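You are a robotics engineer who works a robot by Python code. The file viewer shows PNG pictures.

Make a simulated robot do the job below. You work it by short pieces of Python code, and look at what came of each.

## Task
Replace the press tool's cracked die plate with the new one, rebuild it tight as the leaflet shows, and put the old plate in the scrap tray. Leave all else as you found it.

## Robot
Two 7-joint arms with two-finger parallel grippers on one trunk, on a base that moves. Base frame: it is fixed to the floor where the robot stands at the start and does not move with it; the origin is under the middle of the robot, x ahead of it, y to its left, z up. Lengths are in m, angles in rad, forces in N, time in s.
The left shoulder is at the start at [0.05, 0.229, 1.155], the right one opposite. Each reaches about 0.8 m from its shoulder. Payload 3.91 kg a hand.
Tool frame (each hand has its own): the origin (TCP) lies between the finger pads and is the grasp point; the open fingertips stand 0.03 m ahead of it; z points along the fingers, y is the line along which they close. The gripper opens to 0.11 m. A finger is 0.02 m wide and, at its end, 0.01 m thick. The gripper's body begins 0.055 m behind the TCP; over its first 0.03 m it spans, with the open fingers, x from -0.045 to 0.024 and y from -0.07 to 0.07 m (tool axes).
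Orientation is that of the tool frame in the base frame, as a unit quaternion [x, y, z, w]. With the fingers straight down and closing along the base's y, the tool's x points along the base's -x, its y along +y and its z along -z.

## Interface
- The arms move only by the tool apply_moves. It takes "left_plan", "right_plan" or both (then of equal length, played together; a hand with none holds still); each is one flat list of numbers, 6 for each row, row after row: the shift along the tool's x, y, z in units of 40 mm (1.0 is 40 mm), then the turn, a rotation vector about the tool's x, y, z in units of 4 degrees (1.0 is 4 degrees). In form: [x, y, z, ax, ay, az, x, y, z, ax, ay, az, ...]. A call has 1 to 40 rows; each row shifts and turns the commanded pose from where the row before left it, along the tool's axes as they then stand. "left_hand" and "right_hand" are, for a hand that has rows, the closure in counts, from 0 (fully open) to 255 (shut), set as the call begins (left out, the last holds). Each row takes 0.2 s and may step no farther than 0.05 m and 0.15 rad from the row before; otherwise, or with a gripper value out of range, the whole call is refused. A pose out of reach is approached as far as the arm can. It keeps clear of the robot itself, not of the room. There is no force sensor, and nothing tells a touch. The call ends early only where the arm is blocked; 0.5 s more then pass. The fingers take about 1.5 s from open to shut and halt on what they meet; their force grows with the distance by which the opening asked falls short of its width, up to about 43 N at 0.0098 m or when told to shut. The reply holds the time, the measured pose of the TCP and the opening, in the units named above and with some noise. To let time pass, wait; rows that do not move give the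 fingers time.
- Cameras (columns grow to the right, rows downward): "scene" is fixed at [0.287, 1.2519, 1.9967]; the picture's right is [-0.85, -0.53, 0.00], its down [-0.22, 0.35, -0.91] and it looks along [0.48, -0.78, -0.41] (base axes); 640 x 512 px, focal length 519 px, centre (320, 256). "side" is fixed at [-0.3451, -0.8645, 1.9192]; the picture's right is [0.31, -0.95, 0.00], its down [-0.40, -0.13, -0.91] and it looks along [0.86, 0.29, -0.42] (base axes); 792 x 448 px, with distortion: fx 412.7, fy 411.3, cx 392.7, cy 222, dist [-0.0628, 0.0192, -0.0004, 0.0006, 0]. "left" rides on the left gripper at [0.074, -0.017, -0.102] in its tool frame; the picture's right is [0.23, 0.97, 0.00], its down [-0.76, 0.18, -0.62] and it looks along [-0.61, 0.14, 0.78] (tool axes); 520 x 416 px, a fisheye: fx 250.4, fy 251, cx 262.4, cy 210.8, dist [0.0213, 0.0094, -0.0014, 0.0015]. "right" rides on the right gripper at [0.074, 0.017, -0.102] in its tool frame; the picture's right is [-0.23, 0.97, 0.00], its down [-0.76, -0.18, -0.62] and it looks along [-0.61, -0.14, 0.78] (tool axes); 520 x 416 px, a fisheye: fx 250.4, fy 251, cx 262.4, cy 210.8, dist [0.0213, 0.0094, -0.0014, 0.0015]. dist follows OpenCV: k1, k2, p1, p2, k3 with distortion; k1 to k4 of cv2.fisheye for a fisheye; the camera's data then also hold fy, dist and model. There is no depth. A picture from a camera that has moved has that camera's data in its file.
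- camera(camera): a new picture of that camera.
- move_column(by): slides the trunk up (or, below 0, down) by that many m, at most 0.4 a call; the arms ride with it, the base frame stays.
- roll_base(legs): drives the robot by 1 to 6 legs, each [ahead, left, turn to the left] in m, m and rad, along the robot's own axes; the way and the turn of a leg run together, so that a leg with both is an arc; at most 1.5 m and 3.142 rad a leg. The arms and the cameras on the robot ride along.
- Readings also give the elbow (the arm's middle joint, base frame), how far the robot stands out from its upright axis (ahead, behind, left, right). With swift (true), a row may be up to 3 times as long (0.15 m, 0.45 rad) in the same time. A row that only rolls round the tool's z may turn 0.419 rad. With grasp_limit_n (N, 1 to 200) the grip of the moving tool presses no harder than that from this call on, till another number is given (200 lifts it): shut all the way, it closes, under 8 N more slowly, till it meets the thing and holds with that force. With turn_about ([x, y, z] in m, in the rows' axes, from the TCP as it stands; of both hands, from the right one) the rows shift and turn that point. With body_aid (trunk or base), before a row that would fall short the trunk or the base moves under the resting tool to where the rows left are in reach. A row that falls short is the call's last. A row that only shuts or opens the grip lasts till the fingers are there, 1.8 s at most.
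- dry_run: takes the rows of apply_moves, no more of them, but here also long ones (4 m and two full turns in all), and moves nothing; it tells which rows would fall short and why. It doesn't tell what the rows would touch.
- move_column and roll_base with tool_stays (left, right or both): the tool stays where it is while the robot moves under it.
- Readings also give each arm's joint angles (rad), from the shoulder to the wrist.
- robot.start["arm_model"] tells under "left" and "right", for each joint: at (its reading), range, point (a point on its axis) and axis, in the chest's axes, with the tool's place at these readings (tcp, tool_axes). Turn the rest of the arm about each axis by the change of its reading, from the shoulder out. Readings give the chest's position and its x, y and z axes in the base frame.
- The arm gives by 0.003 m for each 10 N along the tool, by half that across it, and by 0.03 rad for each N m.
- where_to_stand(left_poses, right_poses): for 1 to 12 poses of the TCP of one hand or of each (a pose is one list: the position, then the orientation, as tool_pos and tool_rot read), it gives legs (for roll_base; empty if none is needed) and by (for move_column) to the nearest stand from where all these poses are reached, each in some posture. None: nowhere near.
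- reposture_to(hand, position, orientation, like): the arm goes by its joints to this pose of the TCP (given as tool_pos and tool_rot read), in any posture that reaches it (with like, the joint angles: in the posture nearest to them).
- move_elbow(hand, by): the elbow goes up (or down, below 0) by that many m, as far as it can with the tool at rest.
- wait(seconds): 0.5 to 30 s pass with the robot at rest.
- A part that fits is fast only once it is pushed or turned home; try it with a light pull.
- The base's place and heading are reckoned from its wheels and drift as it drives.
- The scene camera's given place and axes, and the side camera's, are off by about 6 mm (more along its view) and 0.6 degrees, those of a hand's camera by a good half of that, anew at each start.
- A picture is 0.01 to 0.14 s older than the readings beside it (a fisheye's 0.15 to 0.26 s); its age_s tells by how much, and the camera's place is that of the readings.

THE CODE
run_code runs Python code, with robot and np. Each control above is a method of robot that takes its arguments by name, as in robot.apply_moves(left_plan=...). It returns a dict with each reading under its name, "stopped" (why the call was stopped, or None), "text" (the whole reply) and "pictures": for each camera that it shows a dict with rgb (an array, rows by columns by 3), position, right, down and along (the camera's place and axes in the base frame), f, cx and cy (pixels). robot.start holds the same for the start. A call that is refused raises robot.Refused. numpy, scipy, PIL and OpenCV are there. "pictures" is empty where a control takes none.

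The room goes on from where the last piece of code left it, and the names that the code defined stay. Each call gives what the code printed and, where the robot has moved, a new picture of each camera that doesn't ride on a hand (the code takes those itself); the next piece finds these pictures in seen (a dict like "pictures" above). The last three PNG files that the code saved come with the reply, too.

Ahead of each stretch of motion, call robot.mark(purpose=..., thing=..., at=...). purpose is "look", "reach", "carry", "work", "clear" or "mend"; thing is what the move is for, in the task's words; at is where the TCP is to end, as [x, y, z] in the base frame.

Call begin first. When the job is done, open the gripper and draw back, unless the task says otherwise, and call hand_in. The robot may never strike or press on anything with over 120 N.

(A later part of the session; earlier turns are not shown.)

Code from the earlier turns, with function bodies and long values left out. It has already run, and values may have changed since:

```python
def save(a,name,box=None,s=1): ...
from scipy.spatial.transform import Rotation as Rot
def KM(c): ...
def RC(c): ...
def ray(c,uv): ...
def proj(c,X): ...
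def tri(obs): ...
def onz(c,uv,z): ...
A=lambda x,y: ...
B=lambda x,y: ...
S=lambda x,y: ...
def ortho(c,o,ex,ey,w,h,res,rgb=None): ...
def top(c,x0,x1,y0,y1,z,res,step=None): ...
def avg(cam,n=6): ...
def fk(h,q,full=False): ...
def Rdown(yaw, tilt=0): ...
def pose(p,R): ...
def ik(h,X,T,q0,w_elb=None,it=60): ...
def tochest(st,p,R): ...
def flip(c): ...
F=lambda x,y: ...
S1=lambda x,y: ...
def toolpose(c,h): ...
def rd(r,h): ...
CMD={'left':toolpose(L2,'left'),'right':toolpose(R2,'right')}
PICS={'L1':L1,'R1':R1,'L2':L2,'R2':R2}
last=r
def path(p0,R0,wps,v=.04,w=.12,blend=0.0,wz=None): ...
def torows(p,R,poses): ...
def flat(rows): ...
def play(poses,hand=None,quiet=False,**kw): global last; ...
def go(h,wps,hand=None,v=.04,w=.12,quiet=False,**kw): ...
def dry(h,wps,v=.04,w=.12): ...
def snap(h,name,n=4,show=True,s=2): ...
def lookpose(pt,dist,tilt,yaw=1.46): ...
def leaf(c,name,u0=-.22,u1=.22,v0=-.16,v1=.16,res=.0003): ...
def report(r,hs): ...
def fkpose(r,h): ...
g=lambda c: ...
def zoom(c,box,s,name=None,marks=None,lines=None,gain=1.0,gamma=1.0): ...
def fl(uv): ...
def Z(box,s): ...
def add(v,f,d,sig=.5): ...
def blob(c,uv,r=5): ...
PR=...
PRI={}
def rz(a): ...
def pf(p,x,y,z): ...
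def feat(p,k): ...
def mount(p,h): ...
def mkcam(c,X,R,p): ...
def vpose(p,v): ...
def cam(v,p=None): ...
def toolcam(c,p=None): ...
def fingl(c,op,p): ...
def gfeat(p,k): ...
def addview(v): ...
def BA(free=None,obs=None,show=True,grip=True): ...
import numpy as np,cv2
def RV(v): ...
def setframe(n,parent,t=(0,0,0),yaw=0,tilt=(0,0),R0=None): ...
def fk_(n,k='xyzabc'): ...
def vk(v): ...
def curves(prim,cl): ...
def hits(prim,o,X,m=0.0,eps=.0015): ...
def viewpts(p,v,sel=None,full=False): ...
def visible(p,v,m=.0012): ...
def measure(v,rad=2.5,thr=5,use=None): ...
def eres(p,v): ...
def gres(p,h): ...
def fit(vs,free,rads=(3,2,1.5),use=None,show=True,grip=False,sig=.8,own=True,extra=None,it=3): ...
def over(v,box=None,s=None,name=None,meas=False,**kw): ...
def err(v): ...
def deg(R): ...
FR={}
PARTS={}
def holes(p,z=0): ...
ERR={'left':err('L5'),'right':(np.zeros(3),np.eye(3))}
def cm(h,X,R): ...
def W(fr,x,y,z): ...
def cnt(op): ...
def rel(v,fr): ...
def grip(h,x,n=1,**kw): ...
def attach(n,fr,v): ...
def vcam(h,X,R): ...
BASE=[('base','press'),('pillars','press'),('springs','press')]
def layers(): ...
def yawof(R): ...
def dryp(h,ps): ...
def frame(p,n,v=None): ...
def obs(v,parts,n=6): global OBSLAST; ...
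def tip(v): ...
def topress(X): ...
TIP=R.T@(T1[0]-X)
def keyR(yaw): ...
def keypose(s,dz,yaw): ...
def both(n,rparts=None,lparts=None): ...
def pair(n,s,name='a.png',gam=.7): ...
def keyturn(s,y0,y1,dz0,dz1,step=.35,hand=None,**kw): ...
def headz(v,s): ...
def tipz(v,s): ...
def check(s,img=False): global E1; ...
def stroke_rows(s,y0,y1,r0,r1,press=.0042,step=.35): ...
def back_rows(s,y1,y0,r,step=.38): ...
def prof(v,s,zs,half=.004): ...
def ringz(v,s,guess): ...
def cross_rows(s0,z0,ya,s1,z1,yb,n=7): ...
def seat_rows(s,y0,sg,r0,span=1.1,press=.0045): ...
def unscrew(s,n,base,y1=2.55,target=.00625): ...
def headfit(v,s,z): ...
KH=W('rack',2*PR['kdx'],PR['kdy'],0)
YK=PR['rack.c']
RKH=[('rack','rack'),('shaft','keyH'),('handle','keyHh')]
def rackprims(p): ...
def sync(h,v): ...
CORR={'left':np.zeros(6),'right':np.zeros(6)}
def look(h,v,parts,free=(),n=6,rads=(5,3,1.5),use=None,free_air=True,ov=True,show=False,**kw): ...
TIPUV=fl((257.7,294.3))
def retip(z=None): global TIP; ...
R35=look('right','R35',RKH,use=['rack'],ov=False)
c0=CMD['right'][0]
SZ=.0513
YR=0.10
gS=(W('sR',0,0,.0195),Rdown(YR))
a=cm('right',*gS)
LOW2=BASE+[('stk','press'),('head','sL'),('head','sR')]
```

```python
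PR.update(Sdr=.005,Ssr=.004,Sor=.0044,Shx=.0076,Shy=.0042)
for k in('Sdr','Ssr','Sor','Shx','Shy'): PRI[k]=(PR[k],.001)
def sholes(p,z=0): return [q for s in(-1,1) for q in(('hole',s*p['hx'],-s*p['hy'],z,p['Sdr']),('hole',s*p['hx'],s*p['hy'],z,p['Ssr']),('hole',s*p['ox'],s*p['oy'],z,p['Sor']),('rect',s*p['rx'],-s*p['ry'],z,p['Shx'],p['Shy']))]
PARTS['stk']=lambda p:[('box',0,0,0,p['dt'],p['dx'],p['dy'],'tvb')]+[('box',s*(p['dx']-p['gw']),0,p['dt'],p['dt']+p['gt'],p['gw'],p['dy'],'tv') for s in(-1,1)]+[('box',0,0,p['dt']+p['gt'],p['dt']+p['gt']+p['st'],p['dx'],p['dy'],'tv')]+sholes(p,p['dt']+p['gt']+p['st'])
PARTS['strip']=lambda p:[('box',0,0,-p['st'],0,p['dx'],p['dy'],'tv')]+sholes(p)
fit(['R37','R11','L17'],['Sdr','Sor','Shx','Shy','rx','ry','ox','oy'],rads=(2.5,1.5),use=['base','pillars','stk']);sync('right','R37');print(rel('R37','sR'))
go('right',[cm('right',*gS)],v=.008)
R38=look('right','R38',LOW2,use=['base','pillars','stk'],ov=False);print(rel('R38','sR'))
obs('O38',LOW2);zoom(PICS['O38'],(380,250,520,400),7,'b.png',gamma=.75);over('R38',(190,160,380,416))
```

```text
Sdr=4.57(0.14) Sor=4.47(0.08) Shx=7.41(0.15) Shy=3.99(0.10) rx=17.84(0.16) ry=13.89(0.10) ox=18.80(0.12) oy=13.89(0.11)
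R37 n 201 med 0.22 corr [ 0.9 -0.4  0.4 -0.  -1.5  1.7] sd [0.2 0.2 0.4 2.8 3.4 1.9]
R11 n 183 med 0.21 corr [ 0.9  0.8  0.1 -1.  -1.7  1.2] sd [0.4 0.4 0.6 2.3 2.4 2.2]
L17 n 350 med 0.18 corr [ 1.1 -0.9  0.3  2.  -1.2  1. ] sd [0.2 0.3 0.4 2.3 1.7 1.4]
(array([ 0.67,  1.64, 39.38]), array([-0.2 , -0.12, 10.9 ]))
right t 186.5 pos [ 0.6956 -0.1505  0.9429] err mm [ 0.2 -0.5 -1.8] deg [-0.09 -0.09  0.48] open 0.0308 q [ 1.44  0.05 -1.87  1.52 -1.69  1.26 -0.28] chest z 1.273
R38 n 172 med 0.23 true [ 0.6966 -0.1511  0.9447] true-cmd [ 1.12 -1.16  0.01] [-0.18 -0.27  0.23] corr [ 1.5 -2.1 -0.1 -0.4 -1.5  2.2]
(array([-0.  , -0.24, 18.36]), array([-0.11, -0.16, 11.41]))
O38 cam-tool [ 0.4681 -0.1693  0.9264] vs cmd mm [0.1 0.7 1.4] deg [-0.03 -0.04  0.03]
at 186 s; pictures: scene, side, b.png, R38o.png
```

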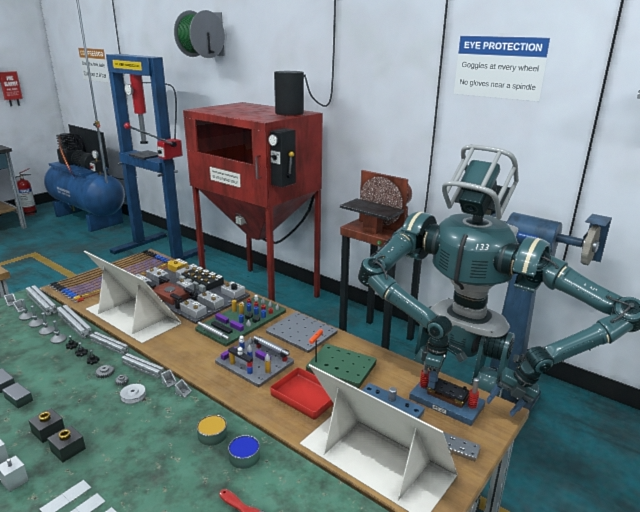

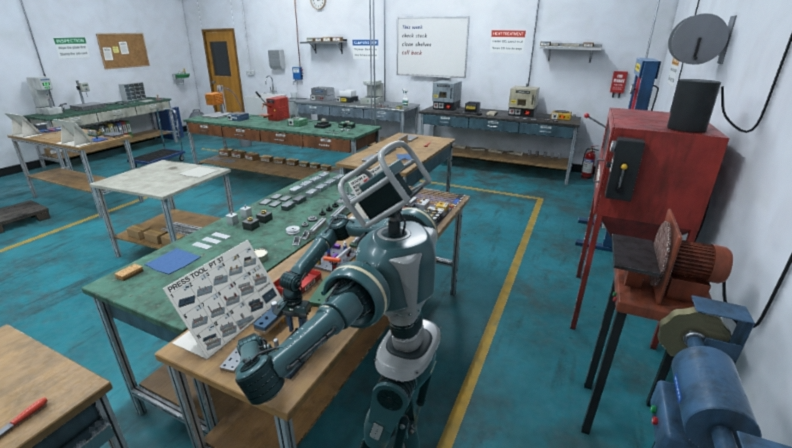

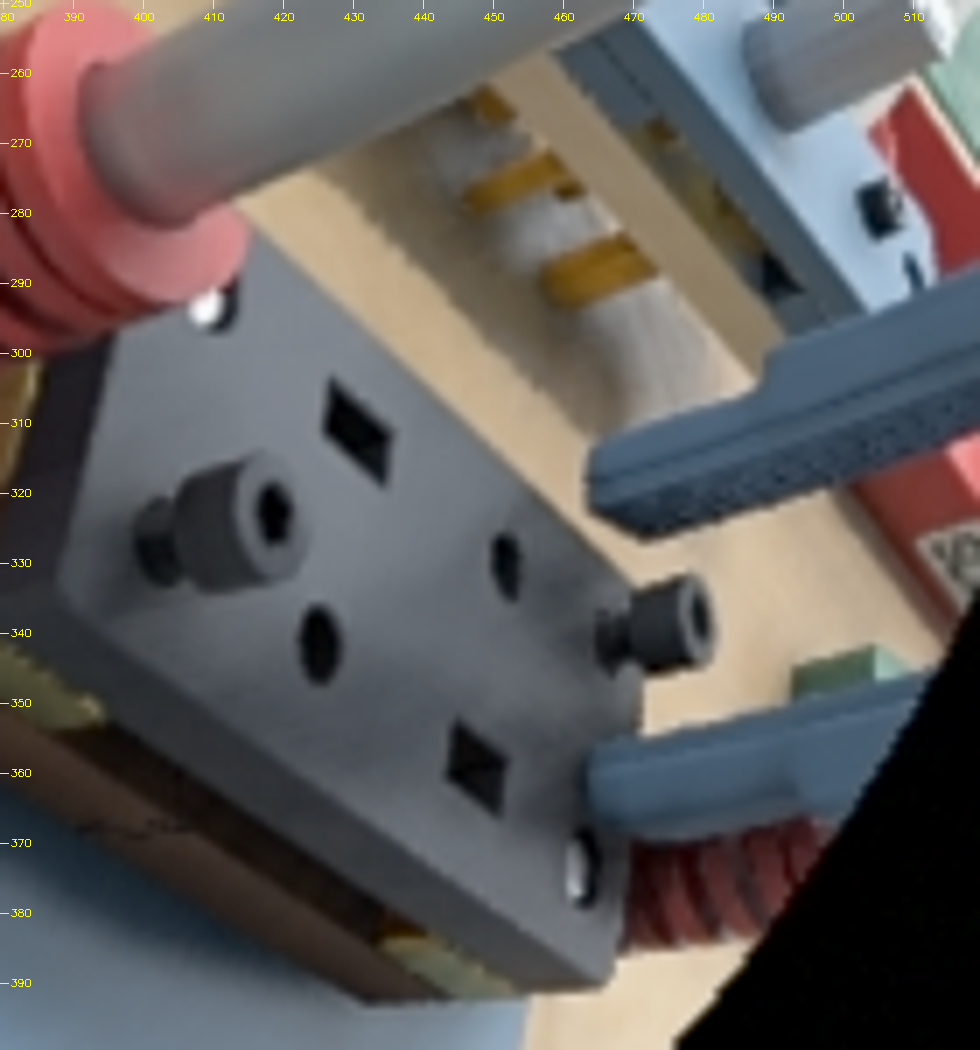

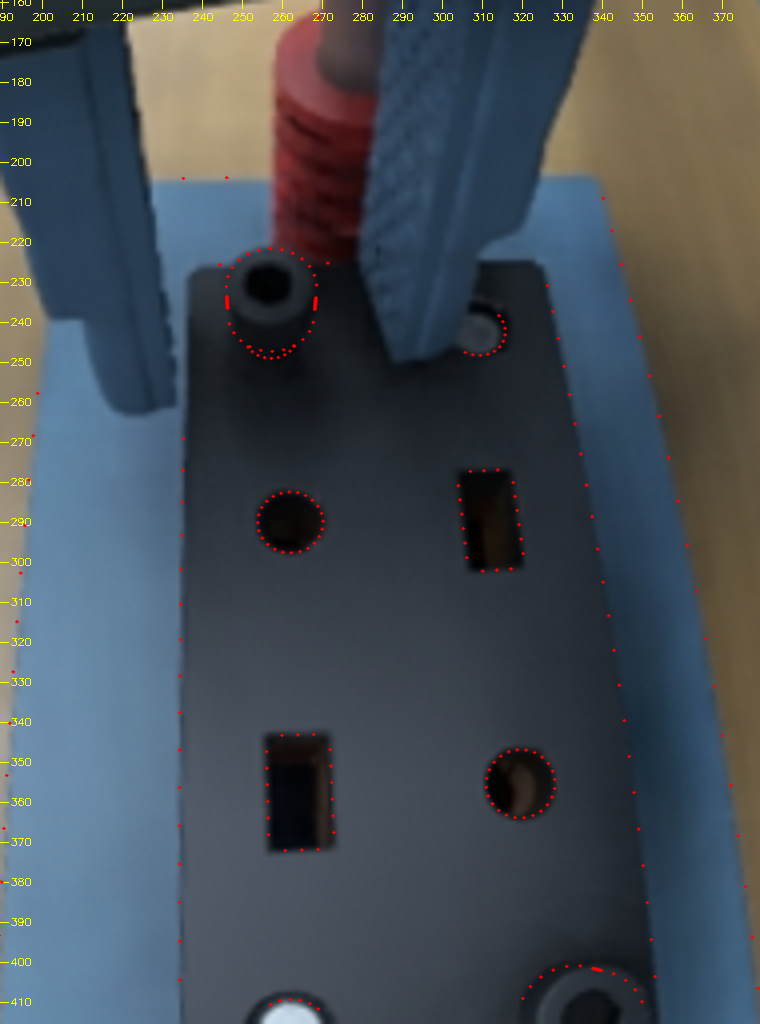

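```python
grip('right',255)
R39=look('right','R39',LOW2,use=['base','pillars','stk'],ov=False,free_air=False);print(rel('R39','sR'))
robot.mark(purpose="carry",thing="right stripper screw to the rack",at=list(W('rack',-PR['kdx'],0,.05)))
go('right',[(CMD['right'][0]+[0,0,.005],None,.003)])
if rd(last,'right')[0][2]-CMD['right'][0][2]>-.003:
    go('right',[(CMD['right'][0]+[0,0,.047],None,.011)])
setframe('scrH','tool',(0,0,.0184),R0=Rdown(0).T)
PR['sl']=.044;PR['ssr']=.0034
PARTS['screw']=lambda p:[('cyl',0,0,-p['hh'],0,p['hr'],'Tbs'),('cyl',0,0,-p['hh']-p['sl'],-p['hh'],p['ssr'],'sb')]
LOW3=BASE+[('stk','press'),('head','sL')]
R40=look('right','R40',LOW3+[('screw','scrH')],use=['base','pillars','stk'],ov=False)
obs('O40',LOW3+[('screw','scrH@R40')]);fit(['O40'],[],rads=(2,1.5),use=['base','pillars','stk'],show=False)
over('O40',(440,300,520,370),12,gamma=.75);over('R40',(220,200,310,310),9,gamma=.6)
```

```text
right t 187.2 pos [ 0.6957 -0.1505  0.9427] err mm [ 0.4 -0.7 -1.1] deg [0.04 0.06 0.19] open 0.0119 q [ 1.44  0.05 -1.87  1.52 -1.69  1.26 -0.28] chest z 1.273
R39 n 181 med 0.22 true [ 0.6966 -0.1511  0.9438] true-cmd [ 1.25 -1.36  0.03] [-0.03 -0.06 -0.02] corr [ 1.5 -2.1 -0.8 -0.  -0.5  3.1]
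(array([ 0.03, -0.24, 17.53]), array([-0.09, -0.1 , 11.46]))
right t 187.9 pos [ 0.6965 -0.1504  0.9484] err mm [ 1.2 -0.6 -0.4] deg [0.04 0.06 0.19] open 0.0118 q [ 1.45  0.06 -1.86  1.52 -1.68  1.27 -0.28] chest z 1.273
right t 189.6 pos [ 0.696  -0.1508  0.9956] err mm [ 0.7 -1.  -0.2] deg [0.04 0.06 0.19] open 0.0118 q [ 1.53  0.08 -1.8   1.58 -1.62  1.34 -0.27] chest z 1.273
R40 n 230 med 0.23 true [ 0.6968 -0.151   0.9955] true-cmd [ 1.44 -1.24 -0.33] [-0.04 -0.07 -0.05] corr [-0.   0.5 -1.2  1.8 -1.5  1. ]
O40 cam-tool [ 0.4681 -0.1692  0.9263] vs cmd mm [0.1 0.8 1.3] deg [-0.04 -0.05  0.03]
at 190 s; pictures: scene, side, O40o.png, R40o.png
```

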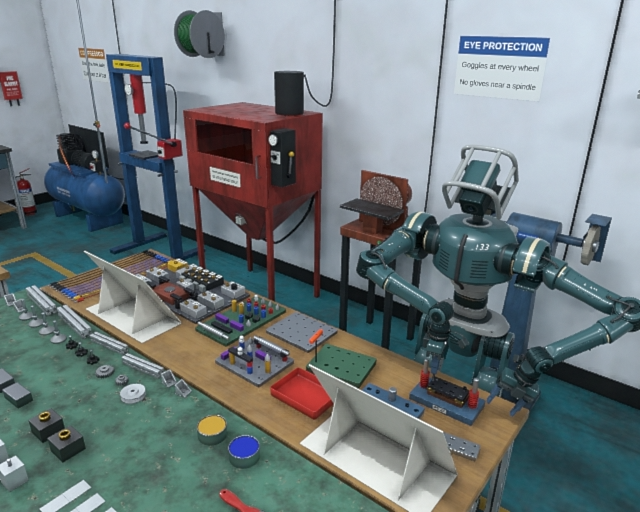

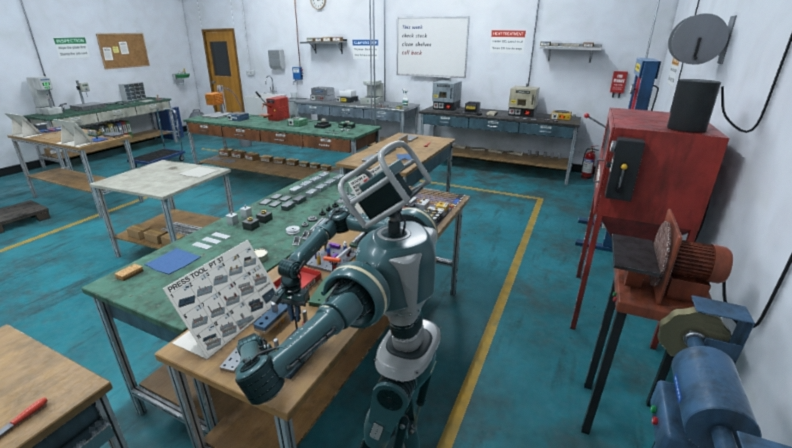

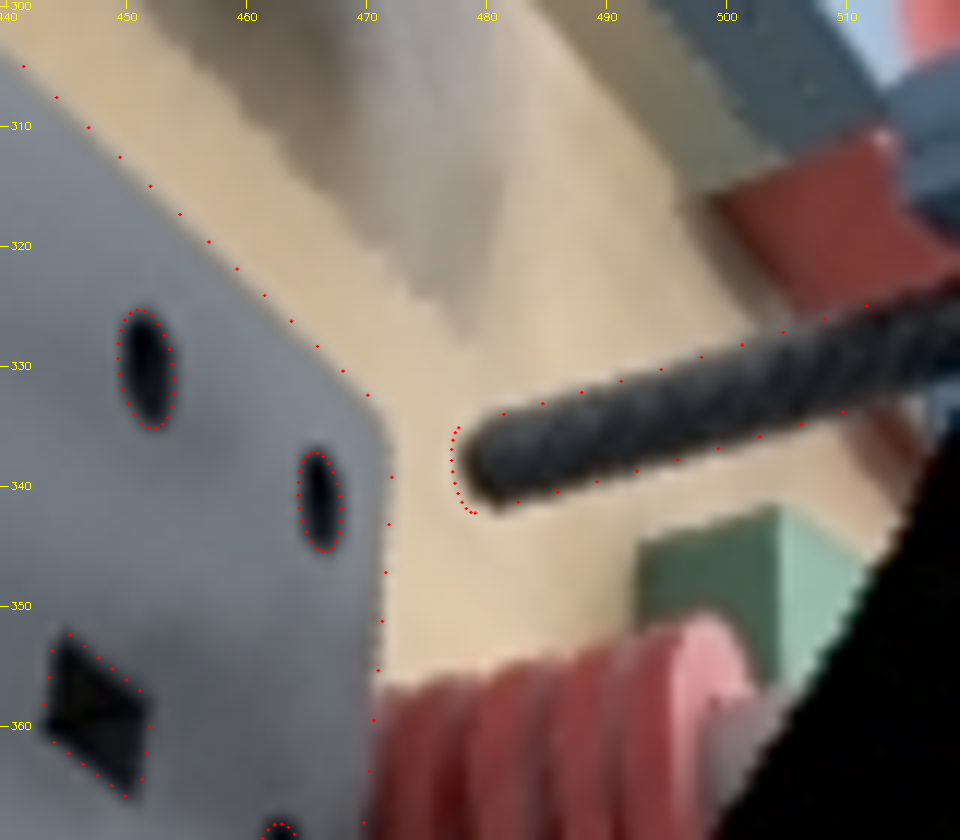

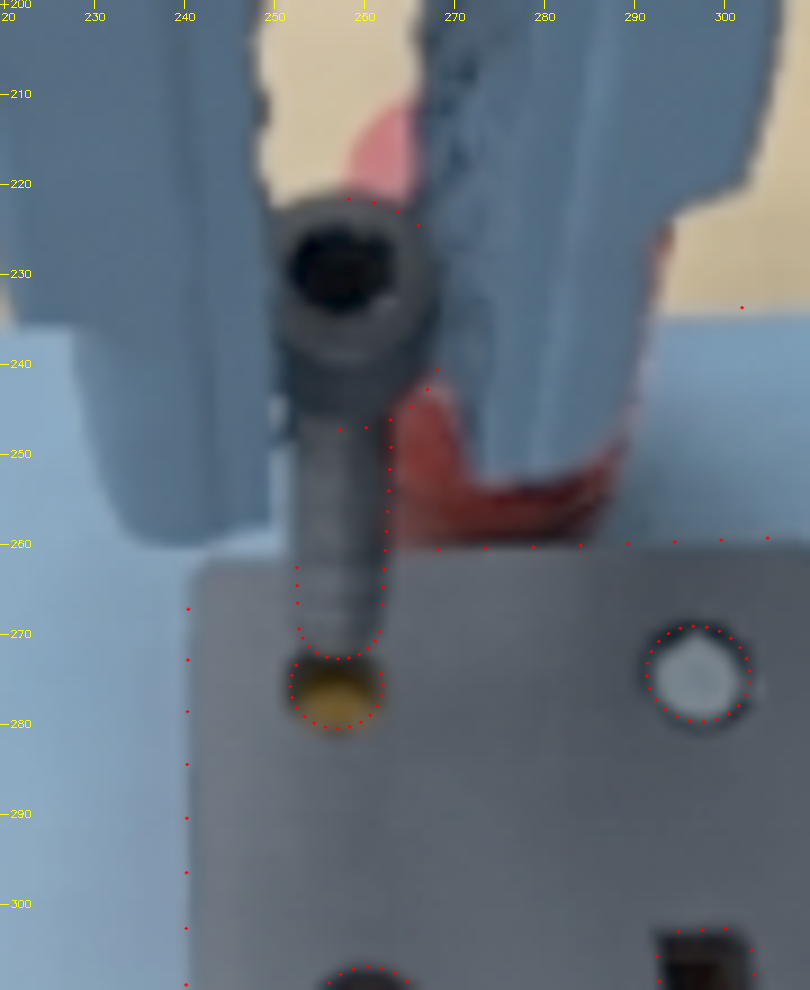

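```python
def scrprior(n='scrH'):
    PRI.update({n+'.x':(0,.001),n+'.y':(0,.0005),n+'.z':(PR[n+'.z'],.0008),n+'.a':(0,.01),n+'.b':(0,.01)})
scrprior();PRI['sl']=(.0437,.0005);PRI['ssr']=(.0034,.0003)
fit(['R40','O40'],fk_('scrH','xyzab')+['sl','ssr'],rads=(2,1.5),use=['base','pillars','stk','screw']);sync('right','R40')
def scrtip():
    t,R=frame(PR,'scrH','R40');X,Q=vpose(PR,'R40');return Q.T@(t+R@[0,0,-PR['hh']-PR['sl']]-X),Q.T@R
STIP,SR=scrtip();print(STIP*1e3)
def heldpose(h,fr,t,R):
    """command that puts the held frame at (t,R)"""
    par,R0=FR[fr];tl=np.array([PR[fr+'.'+k] for k in 'xyz']);Rl=RV([PR[fr+'.a'],PR[fr+'.b'],0])@RV([0,0,PR[fr+'.c']])@R0
    Q=R@Rl.T;return cm(h,np.array(t)-Q@tl,Q)
def scrpose(hole,dz,yaw): return heldpose('right','scrH',hole+[0,0,dz+PR['hh']+PR['sl']],rz(yaw))
H1=W('rack',-PR['kdx'],0,0);H0=W('rack',-2*PR['kdx'],0,0)
tg=scrpose(H1,.004,YR);c0=CMD['right'][0]
go('right',[(c0+[.005,.025,.015],None,.02),(c0+[.05,.04,.025],None,.03),([.90,-.135,1.0],None),(tg[0]+[-.012,0,.02],tg[1]),(tg[0],tg[1],.012)])
R41=look('right','R41',[('rack','rack'),('screw','scrH')],use=['rack'],ov=False)
def stip(v):
    t,R=frame(PR,'scrH',v);return t+R@[0,0,-PR['hh']-PR['sl']]
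print('tip-hole',(stip('R41')-H1)*1e3);over('R41',(220,200,310,310),9,gamma=.6)
```

```text
scrH.x=-0.26(0.40) scrH.y=-0.11(0.27) scrH.z=17.83(0.50) scrH.a=-1.55(6.89) scrH.b=4.41(7.78) sl=43.69(0.41) ssr=3.55(0.14)
R40 n 261 med 0.24 corr [-0.   0.5 -1.1  1.8 -1.6  0.7] sd [0.3 0.3 0.4 2.8 3.4 1.9]
O40 n 424 med 0.21 corr [ 1.7 -0.8  0.6  1.   0.4  1.1] sd [0.2 0.3 0.3 2.1 1.5 1.3]
[-0.0343 -0.0288 69.0135]
right t 192.5 pos [ 0.9974 -0.1603  0.9456] err mm [-0.1 -0.7 -1.3] deg [-0.   -0.34 -0.33] open 0.0118 q [ 1.48  0.92 -1.93  1.86 -1.77  1.18 -0.78] chest z 1.2817
R41 n 233 med 0.28 true [ 0.9975 -0.1598  0.9475] true-cmd [ 0.01 -0.16  0.6 ] [ 0.13 -0.41 -0.33] corr [-0.1  0.  -0.5  0.1 -1.3  0.8]
tip-hole [-0.0359 -0.2011  5.2023]
at 193 s; pictures: scene, side, R41o.png
```

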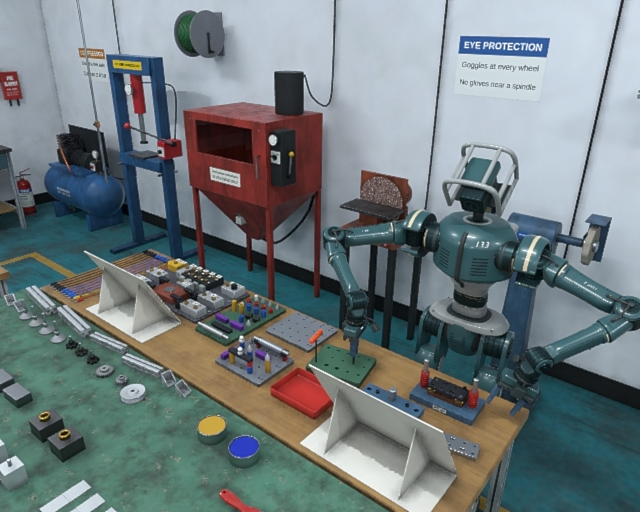

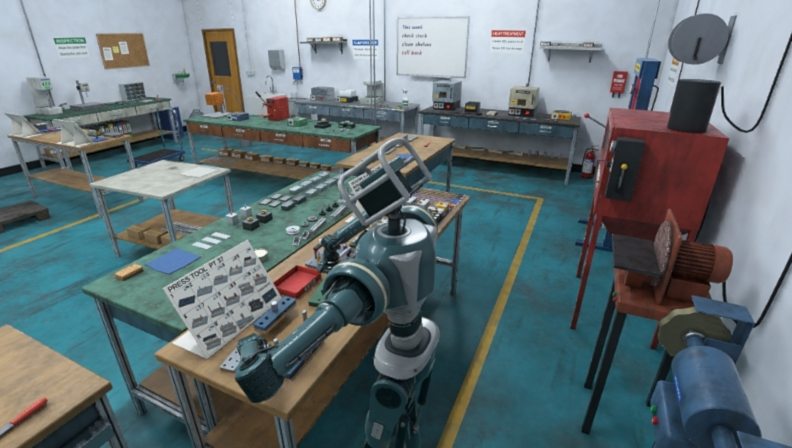

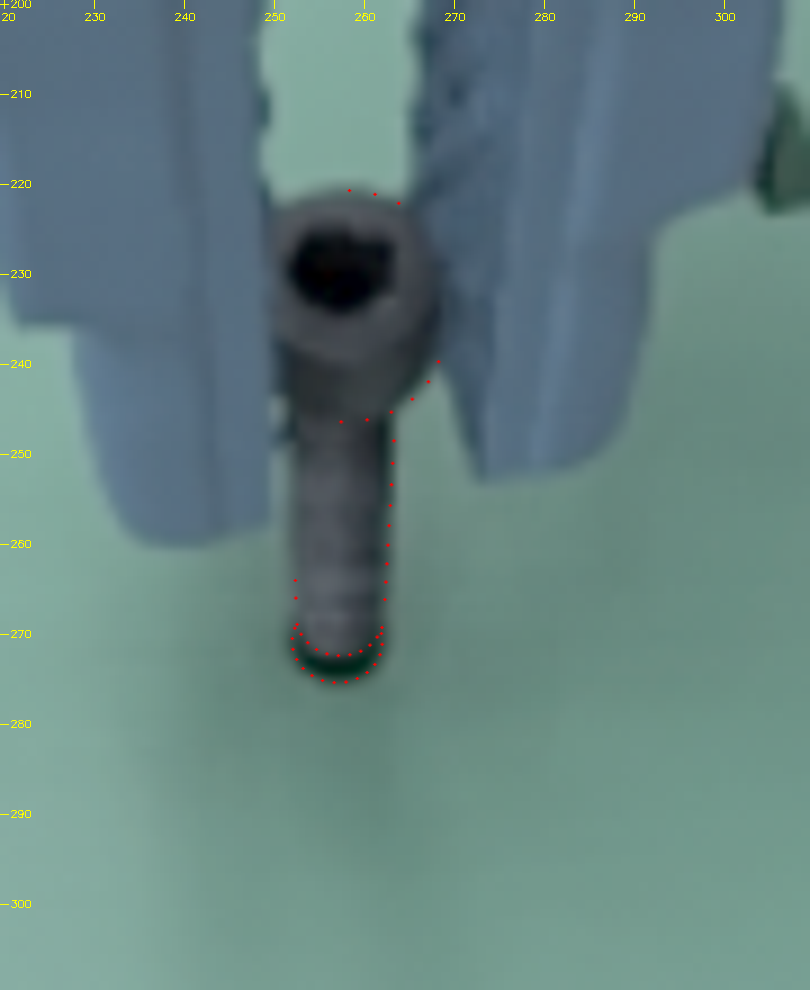

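```python
def give(h): return rd(last,h)[0][2]-CMD[h][0][2]
go('right',[scrpose(H1,-.004,YR)],v=.003)
if give('right')<.002: go('right',[scrpose(H1,-.0185,YR)],v=.006)
R42=look('right','R42',[('rack','rack'),('screw','scrH')],use=['rack'],ov=False,free_air=False)
print('tip-hole',(stip('R42')-H1)*1e3)
```

```text
right t 193.9 pos [ 0.9964 -0.1605  0.9373] err mm [-1.5 -0.8 -0.3] deg [0.08 0.14 0.1 ] open 0.0118 q [ 1.46  0.91 -1.93  1.84 -1.78  1.16 -0.79] chest z 1.2817
right t 194.9 pos [ 0.9966 -0.1601  0.9232] err mm [-1.3 -0.4  0.1] deg [0.08 0.14 0.1 ] open 0.0118 q [ 1.43  0.89 -1.94  1.82 -1.8   1.13 -0.79] chest z 1.2817
R42 n 204 med 0.36 true [ 0.9972 -0.1595  0.9243] true-cmd [-0.68  0.29  1.19] [0.08 0.01 0.1 ] corr [ 0.6 -0.3  2.1  0.1 -3.   0.2]
tip-hole [ -0.8738   0.0815 -18.0035]
at 195 s; pictures: scene, side
```

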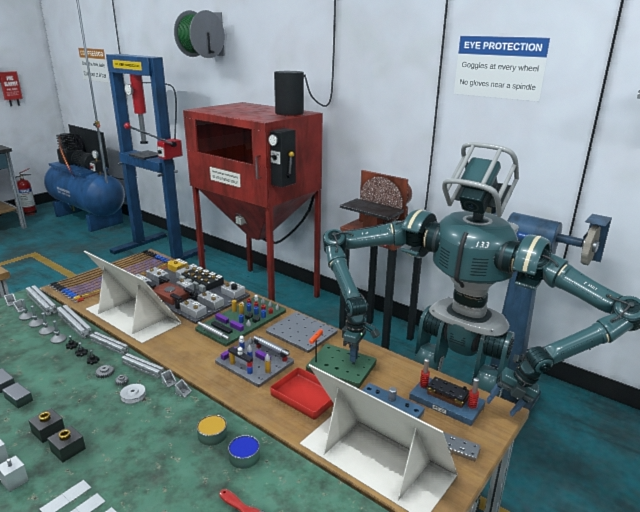

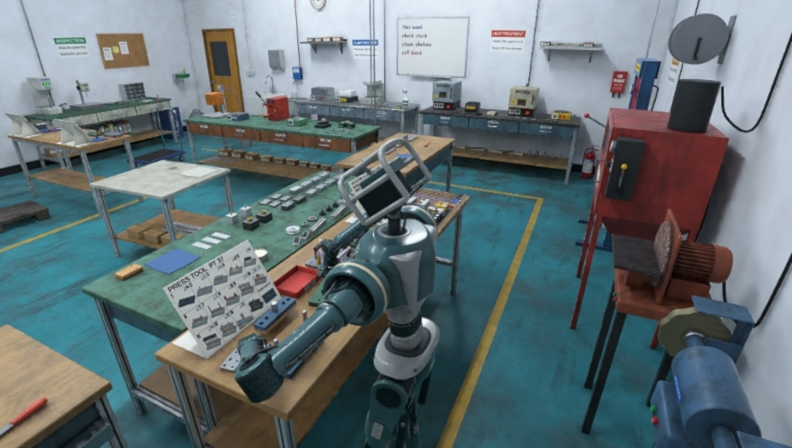

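```python
robot.mark(purpose="clear",thing="right stripper screw",at=list(CMD['right'][0]+[0,0,.03]))
grip('right',cnt(.030),quiet=True)
R43=look('right','R43',[('rack','rack')],use=['rack'],ov=False)
YL=2.35
gS=(W('sL',0,0,.0185),Rdown(YL));a=cm('right',*gS);c0=CMD['right'][0]
robot.mark(purpose="reach",thing="left stripper screw",at=list(gS[0]))
pr=path(*CMD['right'],[(c0+[0,0,.025],None,.015),(c0+[-.04,0,.075],Rdown(.35)),([.76,-.16,1.04],Rdown(1.4)),(a[0]+[.03,0,.085],Rdown(YL-.15)),(a[0]+[0,0,.055],a[1],.025),(a[0]+[0,0,.017],a[1],.016)],w=.13)
OBSV2=(CMD['left'][0]+[-.028,-.004,.004],CMD['left'][1])
pl=path(*CMD['left'],[OBSV2],v=.006)
play({'right':pr,'left':pl})
R44=look('right','R44',LOW3,use=['base','pillars','stk']);print(rel('R44','sL'))
L44=look('left','L44',LOW3,use=['base','pillars','stk'],ov=False);OBSLAST='L44';save(flip(L44),'l.png',s=2)
```

```text
R43 n 233 med 0.41 true [ 0.9971 -0.1597  0.9228] true-cmd [-0.78  0.07 -0.25] [0.06 0.06 0.13] corr [ 0.5 -0.5  0.7 -0.5 -2.   0.8]
right t 200.7 pos [ 0.5965 -0.173   0.9626] err mm [0.2 0.  1. ] deg [-0.02  0.28  0.08] open 0.0307 q [ 1.44 -0.23 -1.84  1.32 -1.64  1.3  -2.46] chest z 1.2769
left t 200.7 pos [ 0.4404 -0.1726  0.9312] err mm [0.4 1.4 2.2] deg [ 0.1  -0.14  0.04] open 0.07 q [ 0.92  1.42 -1.48  2.04 -1.66  0.82 -2.26] chest z 1.2769
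R44 n 368 med 0.26 true [ 0.5986 -0.1744  0.964 ] true-cmd [ 2.3  -1.39  2.34] [-0.05  0.15  0.17] corr [ 1.4 -1.6  1.   1.1 -2.5  1.5]
(array([ 1.88, -1.13, 37.67]), array([  0.16,  -0.16, 140.29]))
L44 n 307 med 0.24 true [ 0.4417 -0.1743  0.93  ] true-cmd [ 1.65 -0.27  1.04] [ 0.12 -0.23  0.06] corr [ 2.1 -0.4  1.1  3.4 -2.1 -0.7]
at 201 s; pictures: scene, side, R44o.png, l.png
```

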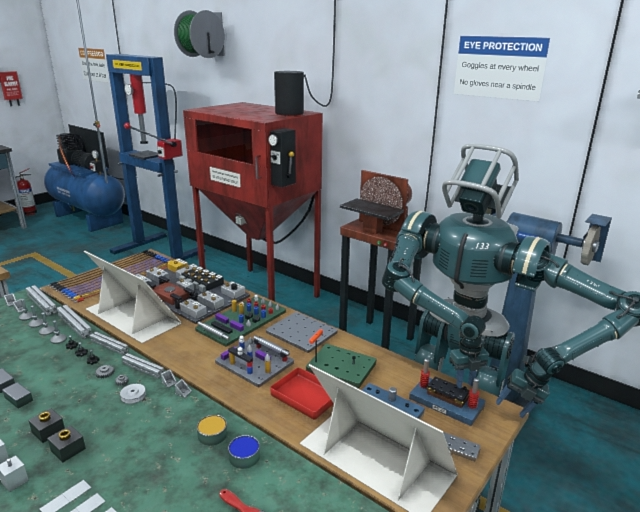

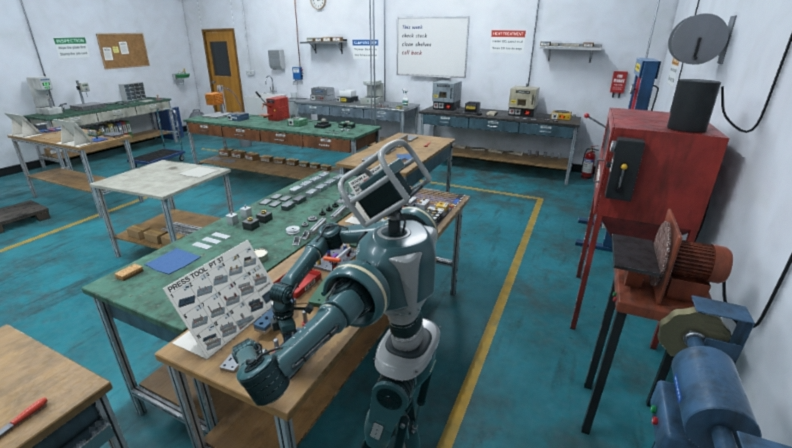

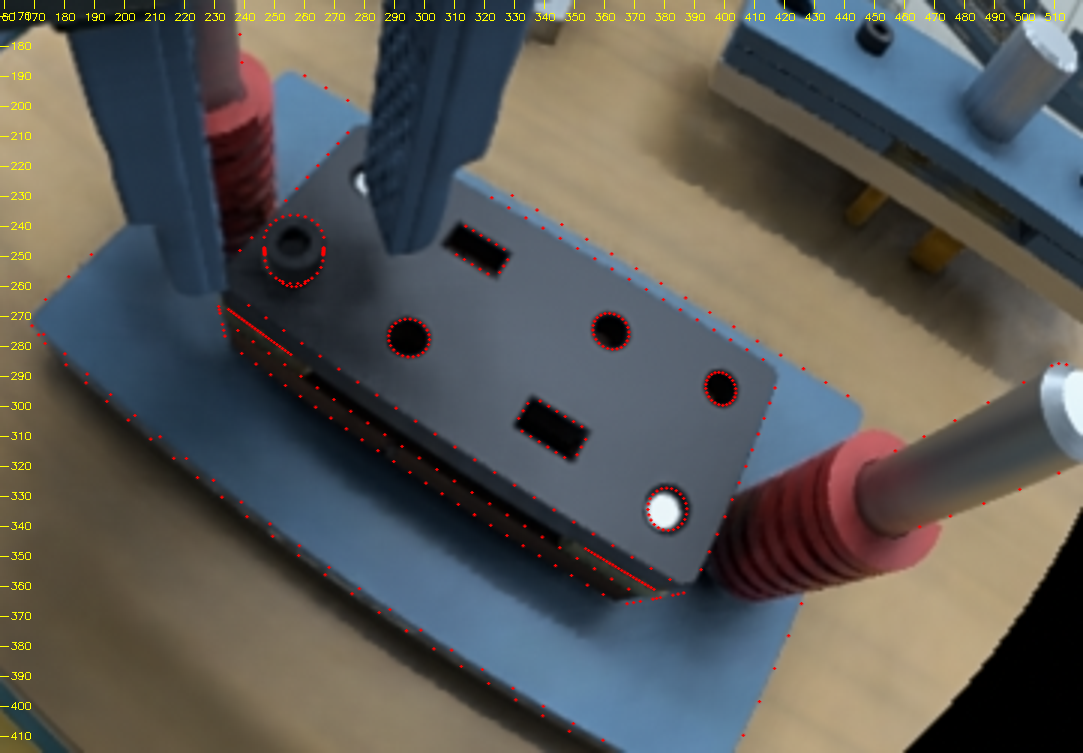

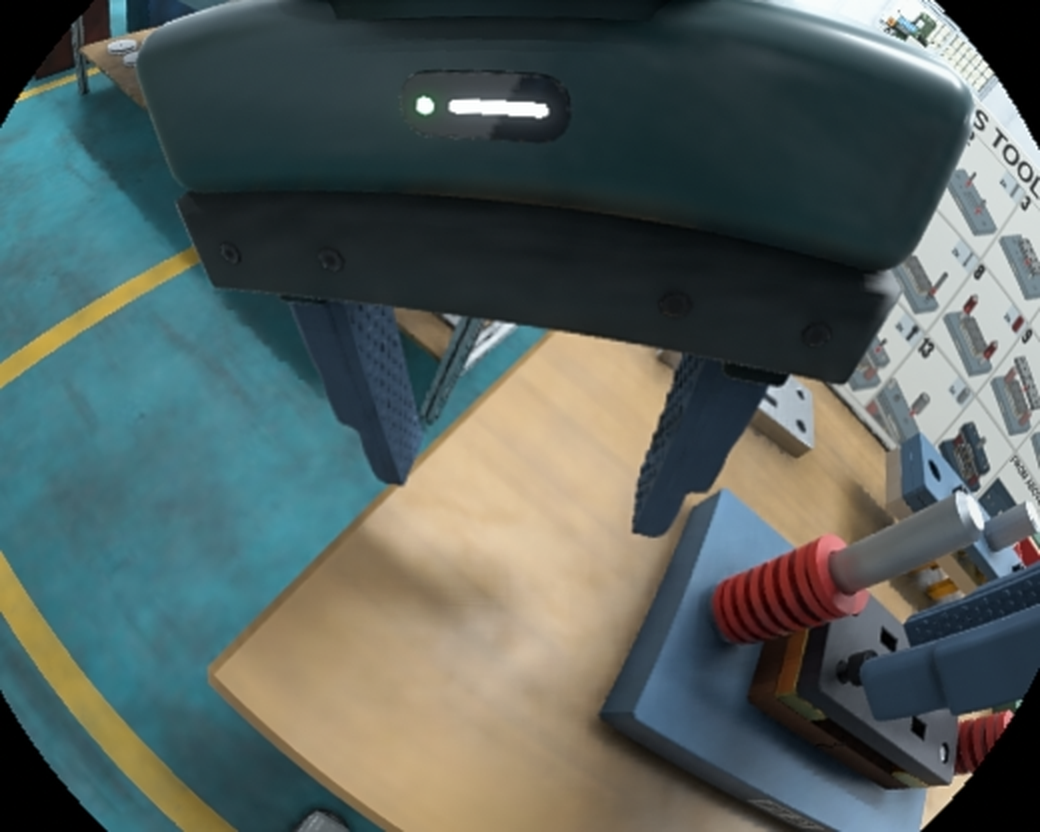

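```python
go('right',[cm('right',*gS)],v=.008)
R45=look('right','R45',LOW3,use=['base','pillars','stk'],ov=False);d=rel('R45','sL');print(d)
if np.hypot(*d[0][:2])>.8: go('right',[cm('right',*gS)],quiet=True)
grip('right',255)
R46=look('right','R46',LOW3,use=['base','pillars','stk'],ov=False,free_air=False);d=rel('R46','sL');print(d)
robot.mark(purpose="carry",thing="left stripper screw to the rack",at=list(H0+[0,0,.05]))
go('right',[(CMD['right'][0]+[0,0,.005],None,.003)])
if give('right')>-.003:
    go('right',[(CMD['right'][0]+[0,0,.047],None,.011)])
setframe('scrH','tool',(0,0,d[0][2]/1e3),R0=Rdown(0).T);scrprior()
LOW4=BASE+[('stk','press')]
R47=look('right','R47',LOW4+[('screw','scrH')],use=['base','pillars','stk'],ov=False)
obs('O47',LOW4+[('screw','scrH@R47')]);fit(['O47'],[],rads=(2,1.5),use=['base','pillars','stk'],show=False)
fit(['R47','O47'],fk_('scrH','xyzab'),rads=(2,1.5),use=['base','pillars','stk','screw']);sync('right','R47')
over('O47',(400,290,520,370),9,gamma=.75);over('R47',(220,200,310,310),9,gamma=.6)
```

```text
right t 201.8 pos [ 0.5946 -0.1722  0.9438] err mm [-0.5 -0.6  0.2] deg [ 0.13 -0.21  0.24] open 0.0307 q [ 1.4  -0.25 -1.87  1.27 -1.66  1.28 -2.47] chest z 1.2769
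R45 n 324 med 0.27 true [ 0.5964 -0.1732  0.945 ] true-cmd [ 1.34 -1.55  1.39] [ 0.28 -0.37  0.11] corr [ 2.  -1.3  0.6  0.4 -2.1  0.5]
(array([-0.38, -0.1 , 18.71]), array([ -0.32,  -0.04, 140.17]))
right t 202.6 pos [ 0.5944 -0.1724  0.9437] err mm [-0.1 -0.3 -0.4] deg [-0.05  0.03  0.1 ] open 0.0119 q [ 1.4  -0.25 -1.87  1.27 -1.66  1.28 -2.47] chest z 1.2769
R46 n 318 med 0.25 true [ 0.5966 -0.173   0.9437] true-cmd [ 2.11 -0.98 -0.4 ] [ 0.11 -0.02  0.01] corr [ 2.4 -1.  -0.6  0.9 -0.6  1. ]
(array([-0.21,  0.06, 17.39]), array([ -0.26,  -0.12, 140.22]))
right t 203.4 pos [ 0.5958 -0.1719  0.9474] err mm [ 1.3  0.2 -1.7] deg [-0.05  0.03  0.1 ] open 0.0119 q [ 1.41 -0.25 -1.87  1.28 -1.65  1.28 -2.47] chest z 1.2769
right t 205.0 pos [ 0.5944 -0.1716  0.9959] err mm [-0.1  0.5 -0.2] deg [-0.05  0.03  0.1 ] open 0.0118 q [ 1.5  -0.23 -1.79  1.34 -1.6   1.35 -2.45] chest z 1.2769
R47 n 398 med 0.24 true [ 0.5961 -0.173   0.9948] true-cmd [ 1.57 -0.97 -1.25] [ 0.03 -0.05 -0.02] corr [ 2.7 -1.  -1.4  1.4 -1.6 -0.3]
O47 cam-tool [ 0.4395 -0.174   0.929 ] vs cmd mm [-0.4 -0.7 -1.1] deg [-0.08  0.    0.03]
scrH.x=0.13(0.27) scrH.y=-0.14(0.25) scrH.z=17.93(0.35) scrH.a=-2.02(6.48) scrH.b=13.36(6.02)
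R47 n 423 med 0.23 corr [ 2.6 -1.  -1.6  1.8 -2.6 -0.5] sd [0.3 0.2 0.3 2.  2.5 1.6]
O47 n 428 med 0.22 corr [ 2.1 -0.4  1.5  3.3  0.3 -0.4] sd [0.2 0.3 0.4 2.2 1.5 1.4]
at 205 s; pictures: scene, side, O47o.png, R47o.png
```

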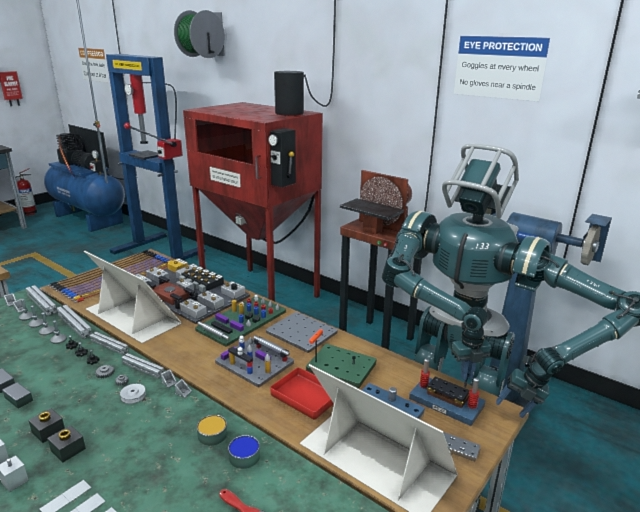

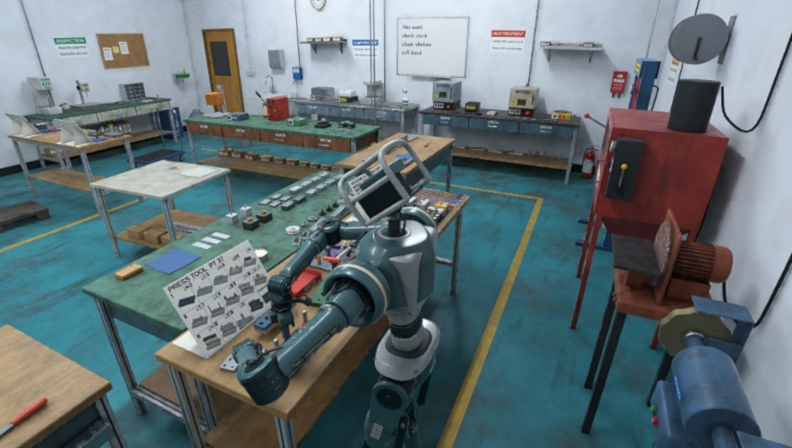

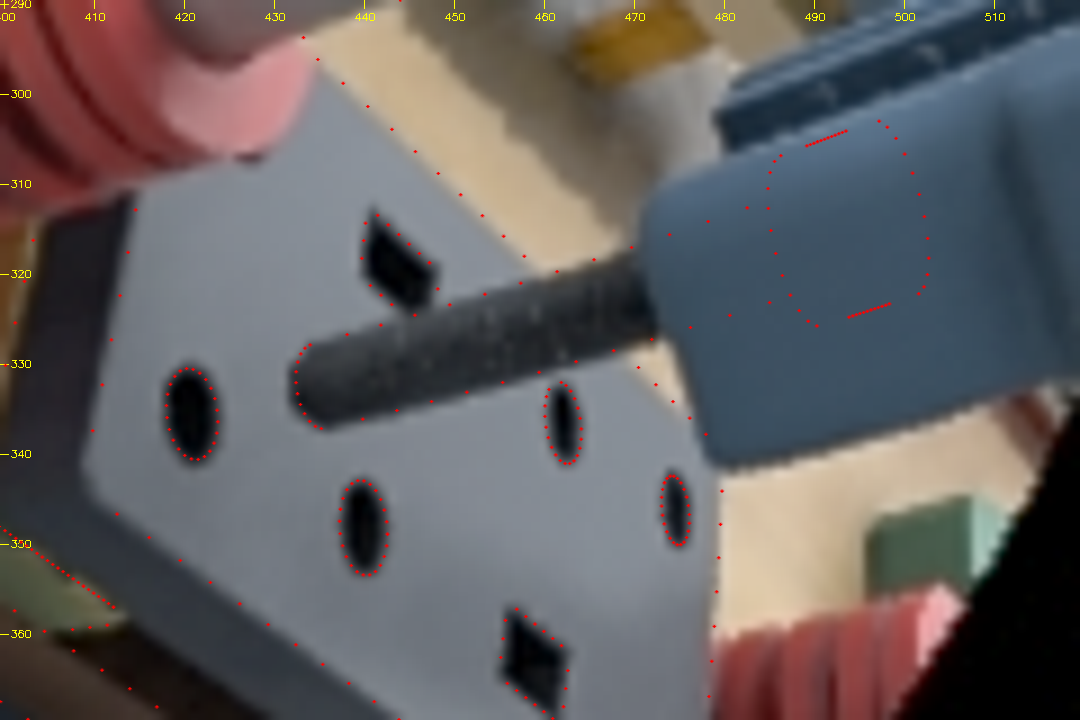

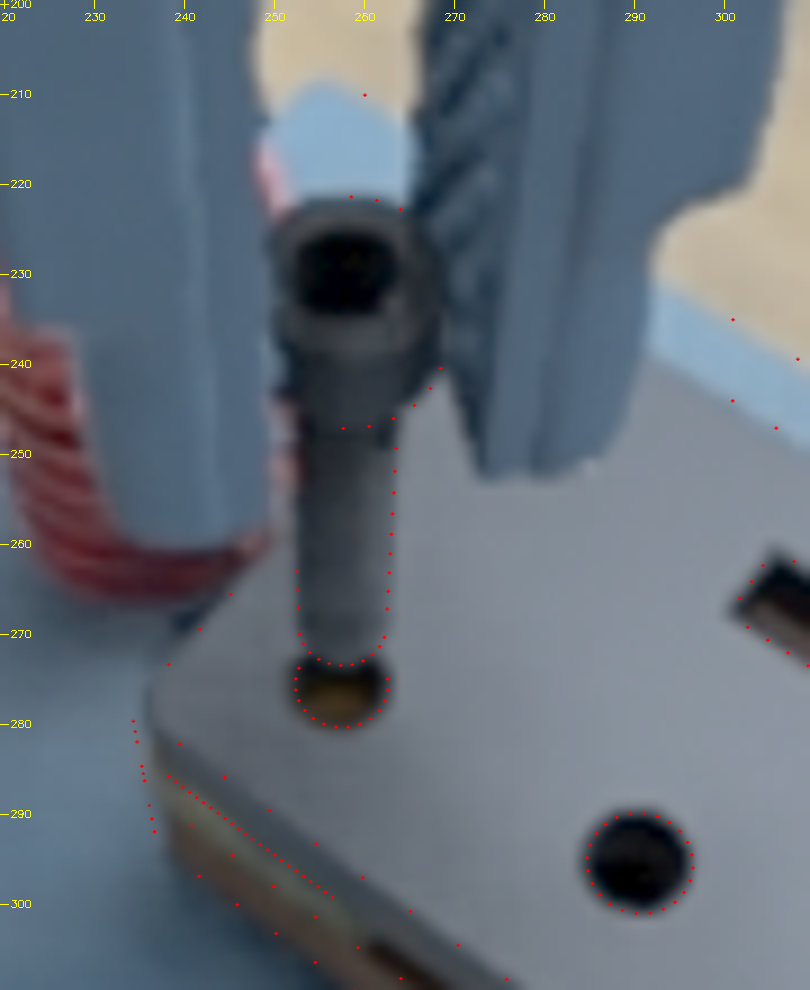

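```python
tg=scrpose(H0,.004,YR);c0=CMD['right'][0]
go('right',[(c0+[.025,.015,.018],Rdown(2.15),.02),([.72,-.112,1.032],Rdown(1.5)),([.87,-.135,1.005],Rdown(.6)),(tg[0]+[-.012,0,.02],Rdown(.2)),(tg[0],tg[1],.012)],w=.135)
R48=look('right','R48',[('rack','rack'),('screw','scrH')],use=['rack'],ov=False)
print('tip-hole',(stip('R48')-H0)*1e3)
fit(['R48'],fk_('scrH','xyab'),rads=(2,1.5),use=['screw'],own=False);print('tip-hole',(stip('R48')-H0)*1e3)
over('R48',(220,200,310,310),9,gamma=.6)
```

```text
right t 209.4 pos [ 0.9544 -0.1628  0.9456] err mm [ 0.2 -1.8 -2.2] deg [-0.19  0.03 -0.29] open 0.0118 q [ 1.46  0.82 -1.91  1.89 -1.78  1.22 -0.66] chest z 1.2776
R48 n 146 med 0.22 true [ 0.9559 -0.1621  0.9468] true-cmd [ 1.67 -1.15 -1.08] [-0.14 -0.12 -0.43] corr [ 0.3 -0.8  0.3 -0.5 -1.7  0.5]
tip-hole [-0.4859 -0.2025  4.3712]
scrH.x=0.22(0.31) scrH.y=-0.13(0.26) scrH.a=3.41(6.99) scrH.b=8.82(7.38)
R48 n 31 med 0.32 corr [ 0.3 -0.8  0.3 -0.5 -1.7  0.5] sd 
tip-hole [-0.3163 -0.4638  4.3723]
at 209 s; pictures: scene, side, R48o.png
```

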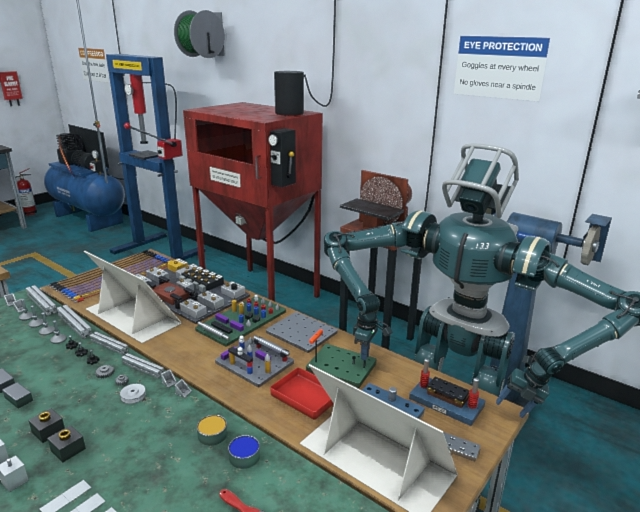

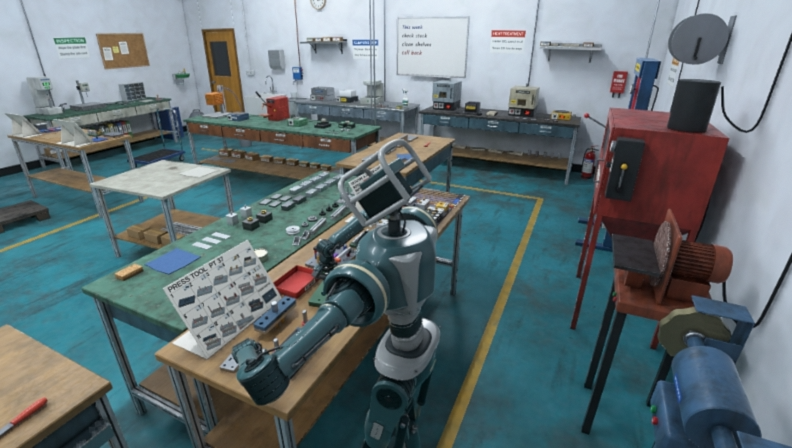

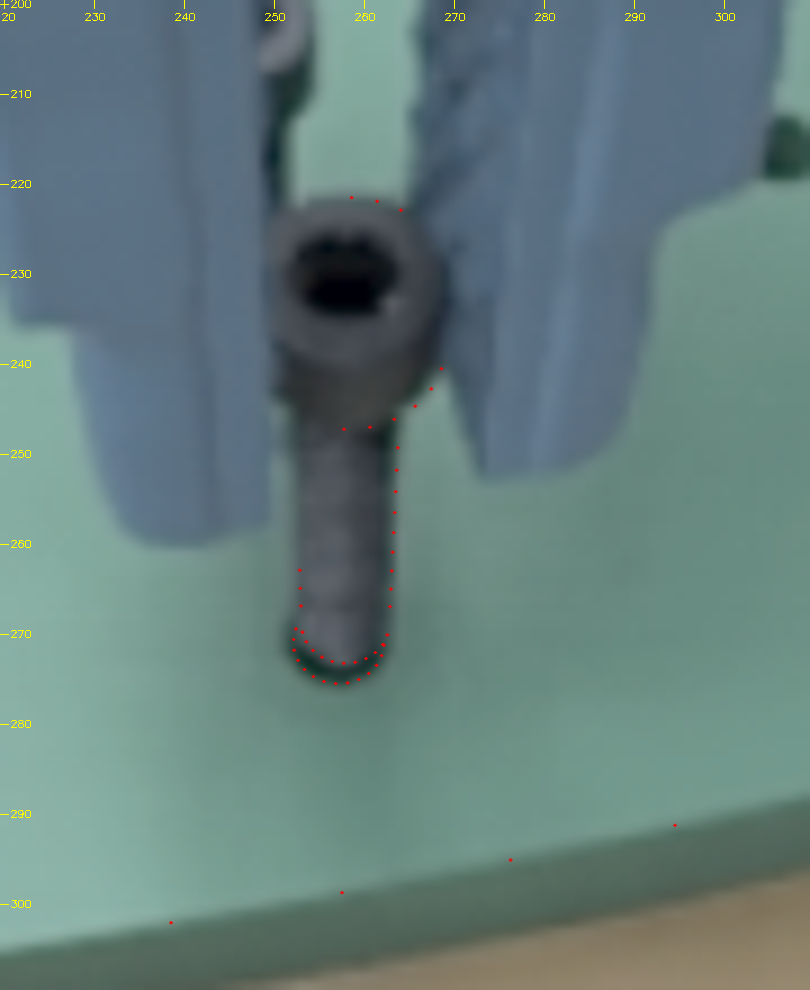

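```python
go('right',[scrpose(H0,-.004,YR)],v=.003)
assert give('right')<.002
go('right',[scrpose(H0,-.0185,YR)],v=.006)
robot.mark(purpose="clear",thing="left stripper screw",at=list(CMD['right'][0]+[0,0,.03]))
grip('right',cnt(.030),quiet=True)
R49=look('right','R49',[('rack','rack')],use=['rack'],ov=False)
PC=PR['press.c']
gP=(W('press',0,0,.0582),Rdown(PC));a=cm('right',*gP);c0=CMD['right'][0]
robot.mark(purpose="reach",thing="stripper plate",at=list(gP[0]))
go('right',[(c0+[0,0,.025],None,.015),(c0+[-.04,0,.075],Rdown(.05)),([.78,-.162,1.04],Rdown(-.05)),(a[0]+[.025,0,.095],a[1]),(a[0]+[0,0,.06],a[1],.025),(a[0]+[0,0,.016],a[1],.016)],hand=cnt(.074))
R50=look('right','R50',LOW4,use=['base','pillars','stk']);print(rel('R50','press'))
```

```text
right t 210.5 pos [ 0.9563 -0.1624  0.9391] err mm [ 0.7 -0.2  1.4] deg [-0.12  0.01  0.24] open 0.0118 q [ 1.45  0.82 -1.91  1.88 -1.8   1.19 -0.67] chest z 1.2776
right t 211.7 pos [ 0.9573 -0.1619  0.9222] err mm [ 1.7  0.3 -1. ] deg [-0.12  0.01  0.24] open 0.0118 q [ 1.42  0.81 -1.92  1.85 -1.82  1.17 -0.67] chest z 1.2776
R49 n 147 med 0.27 true [ 0.9569 -0.1628  0.9238] true-cmd [ 1.32 -0.62  0.63] [-0.05 -0.09  0.16] corr [ 0.3 -0.1 -0.1  0.5 -0.3 -0.7]
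right t 215.9 pos [ 0.6455 -0.1614  0.9479] err mm [-1.   0.8 -1. ] deg [ 0.14  0.04 -0.19] open 0.0747 q [ 1.4  -0.09 -1.83  1.42 -1.7   1.3  -0.04] chest z 1.2778
R50 n 290 med 0.29 true [ 0.6464 -0.1623  0.95  ] true-cmd [-0.09 -0.1   1.1 ] [ 0.27 -0.38 -0.05] corr [ 1.7 -0.5 -0.6  1.6 -3.5  3.4]
(array([-0.29, -0.37, 74.99]), array([ 0.28, -0.28,  0.01]))
at 216 s; pictures: scene, side, R50o.png
```

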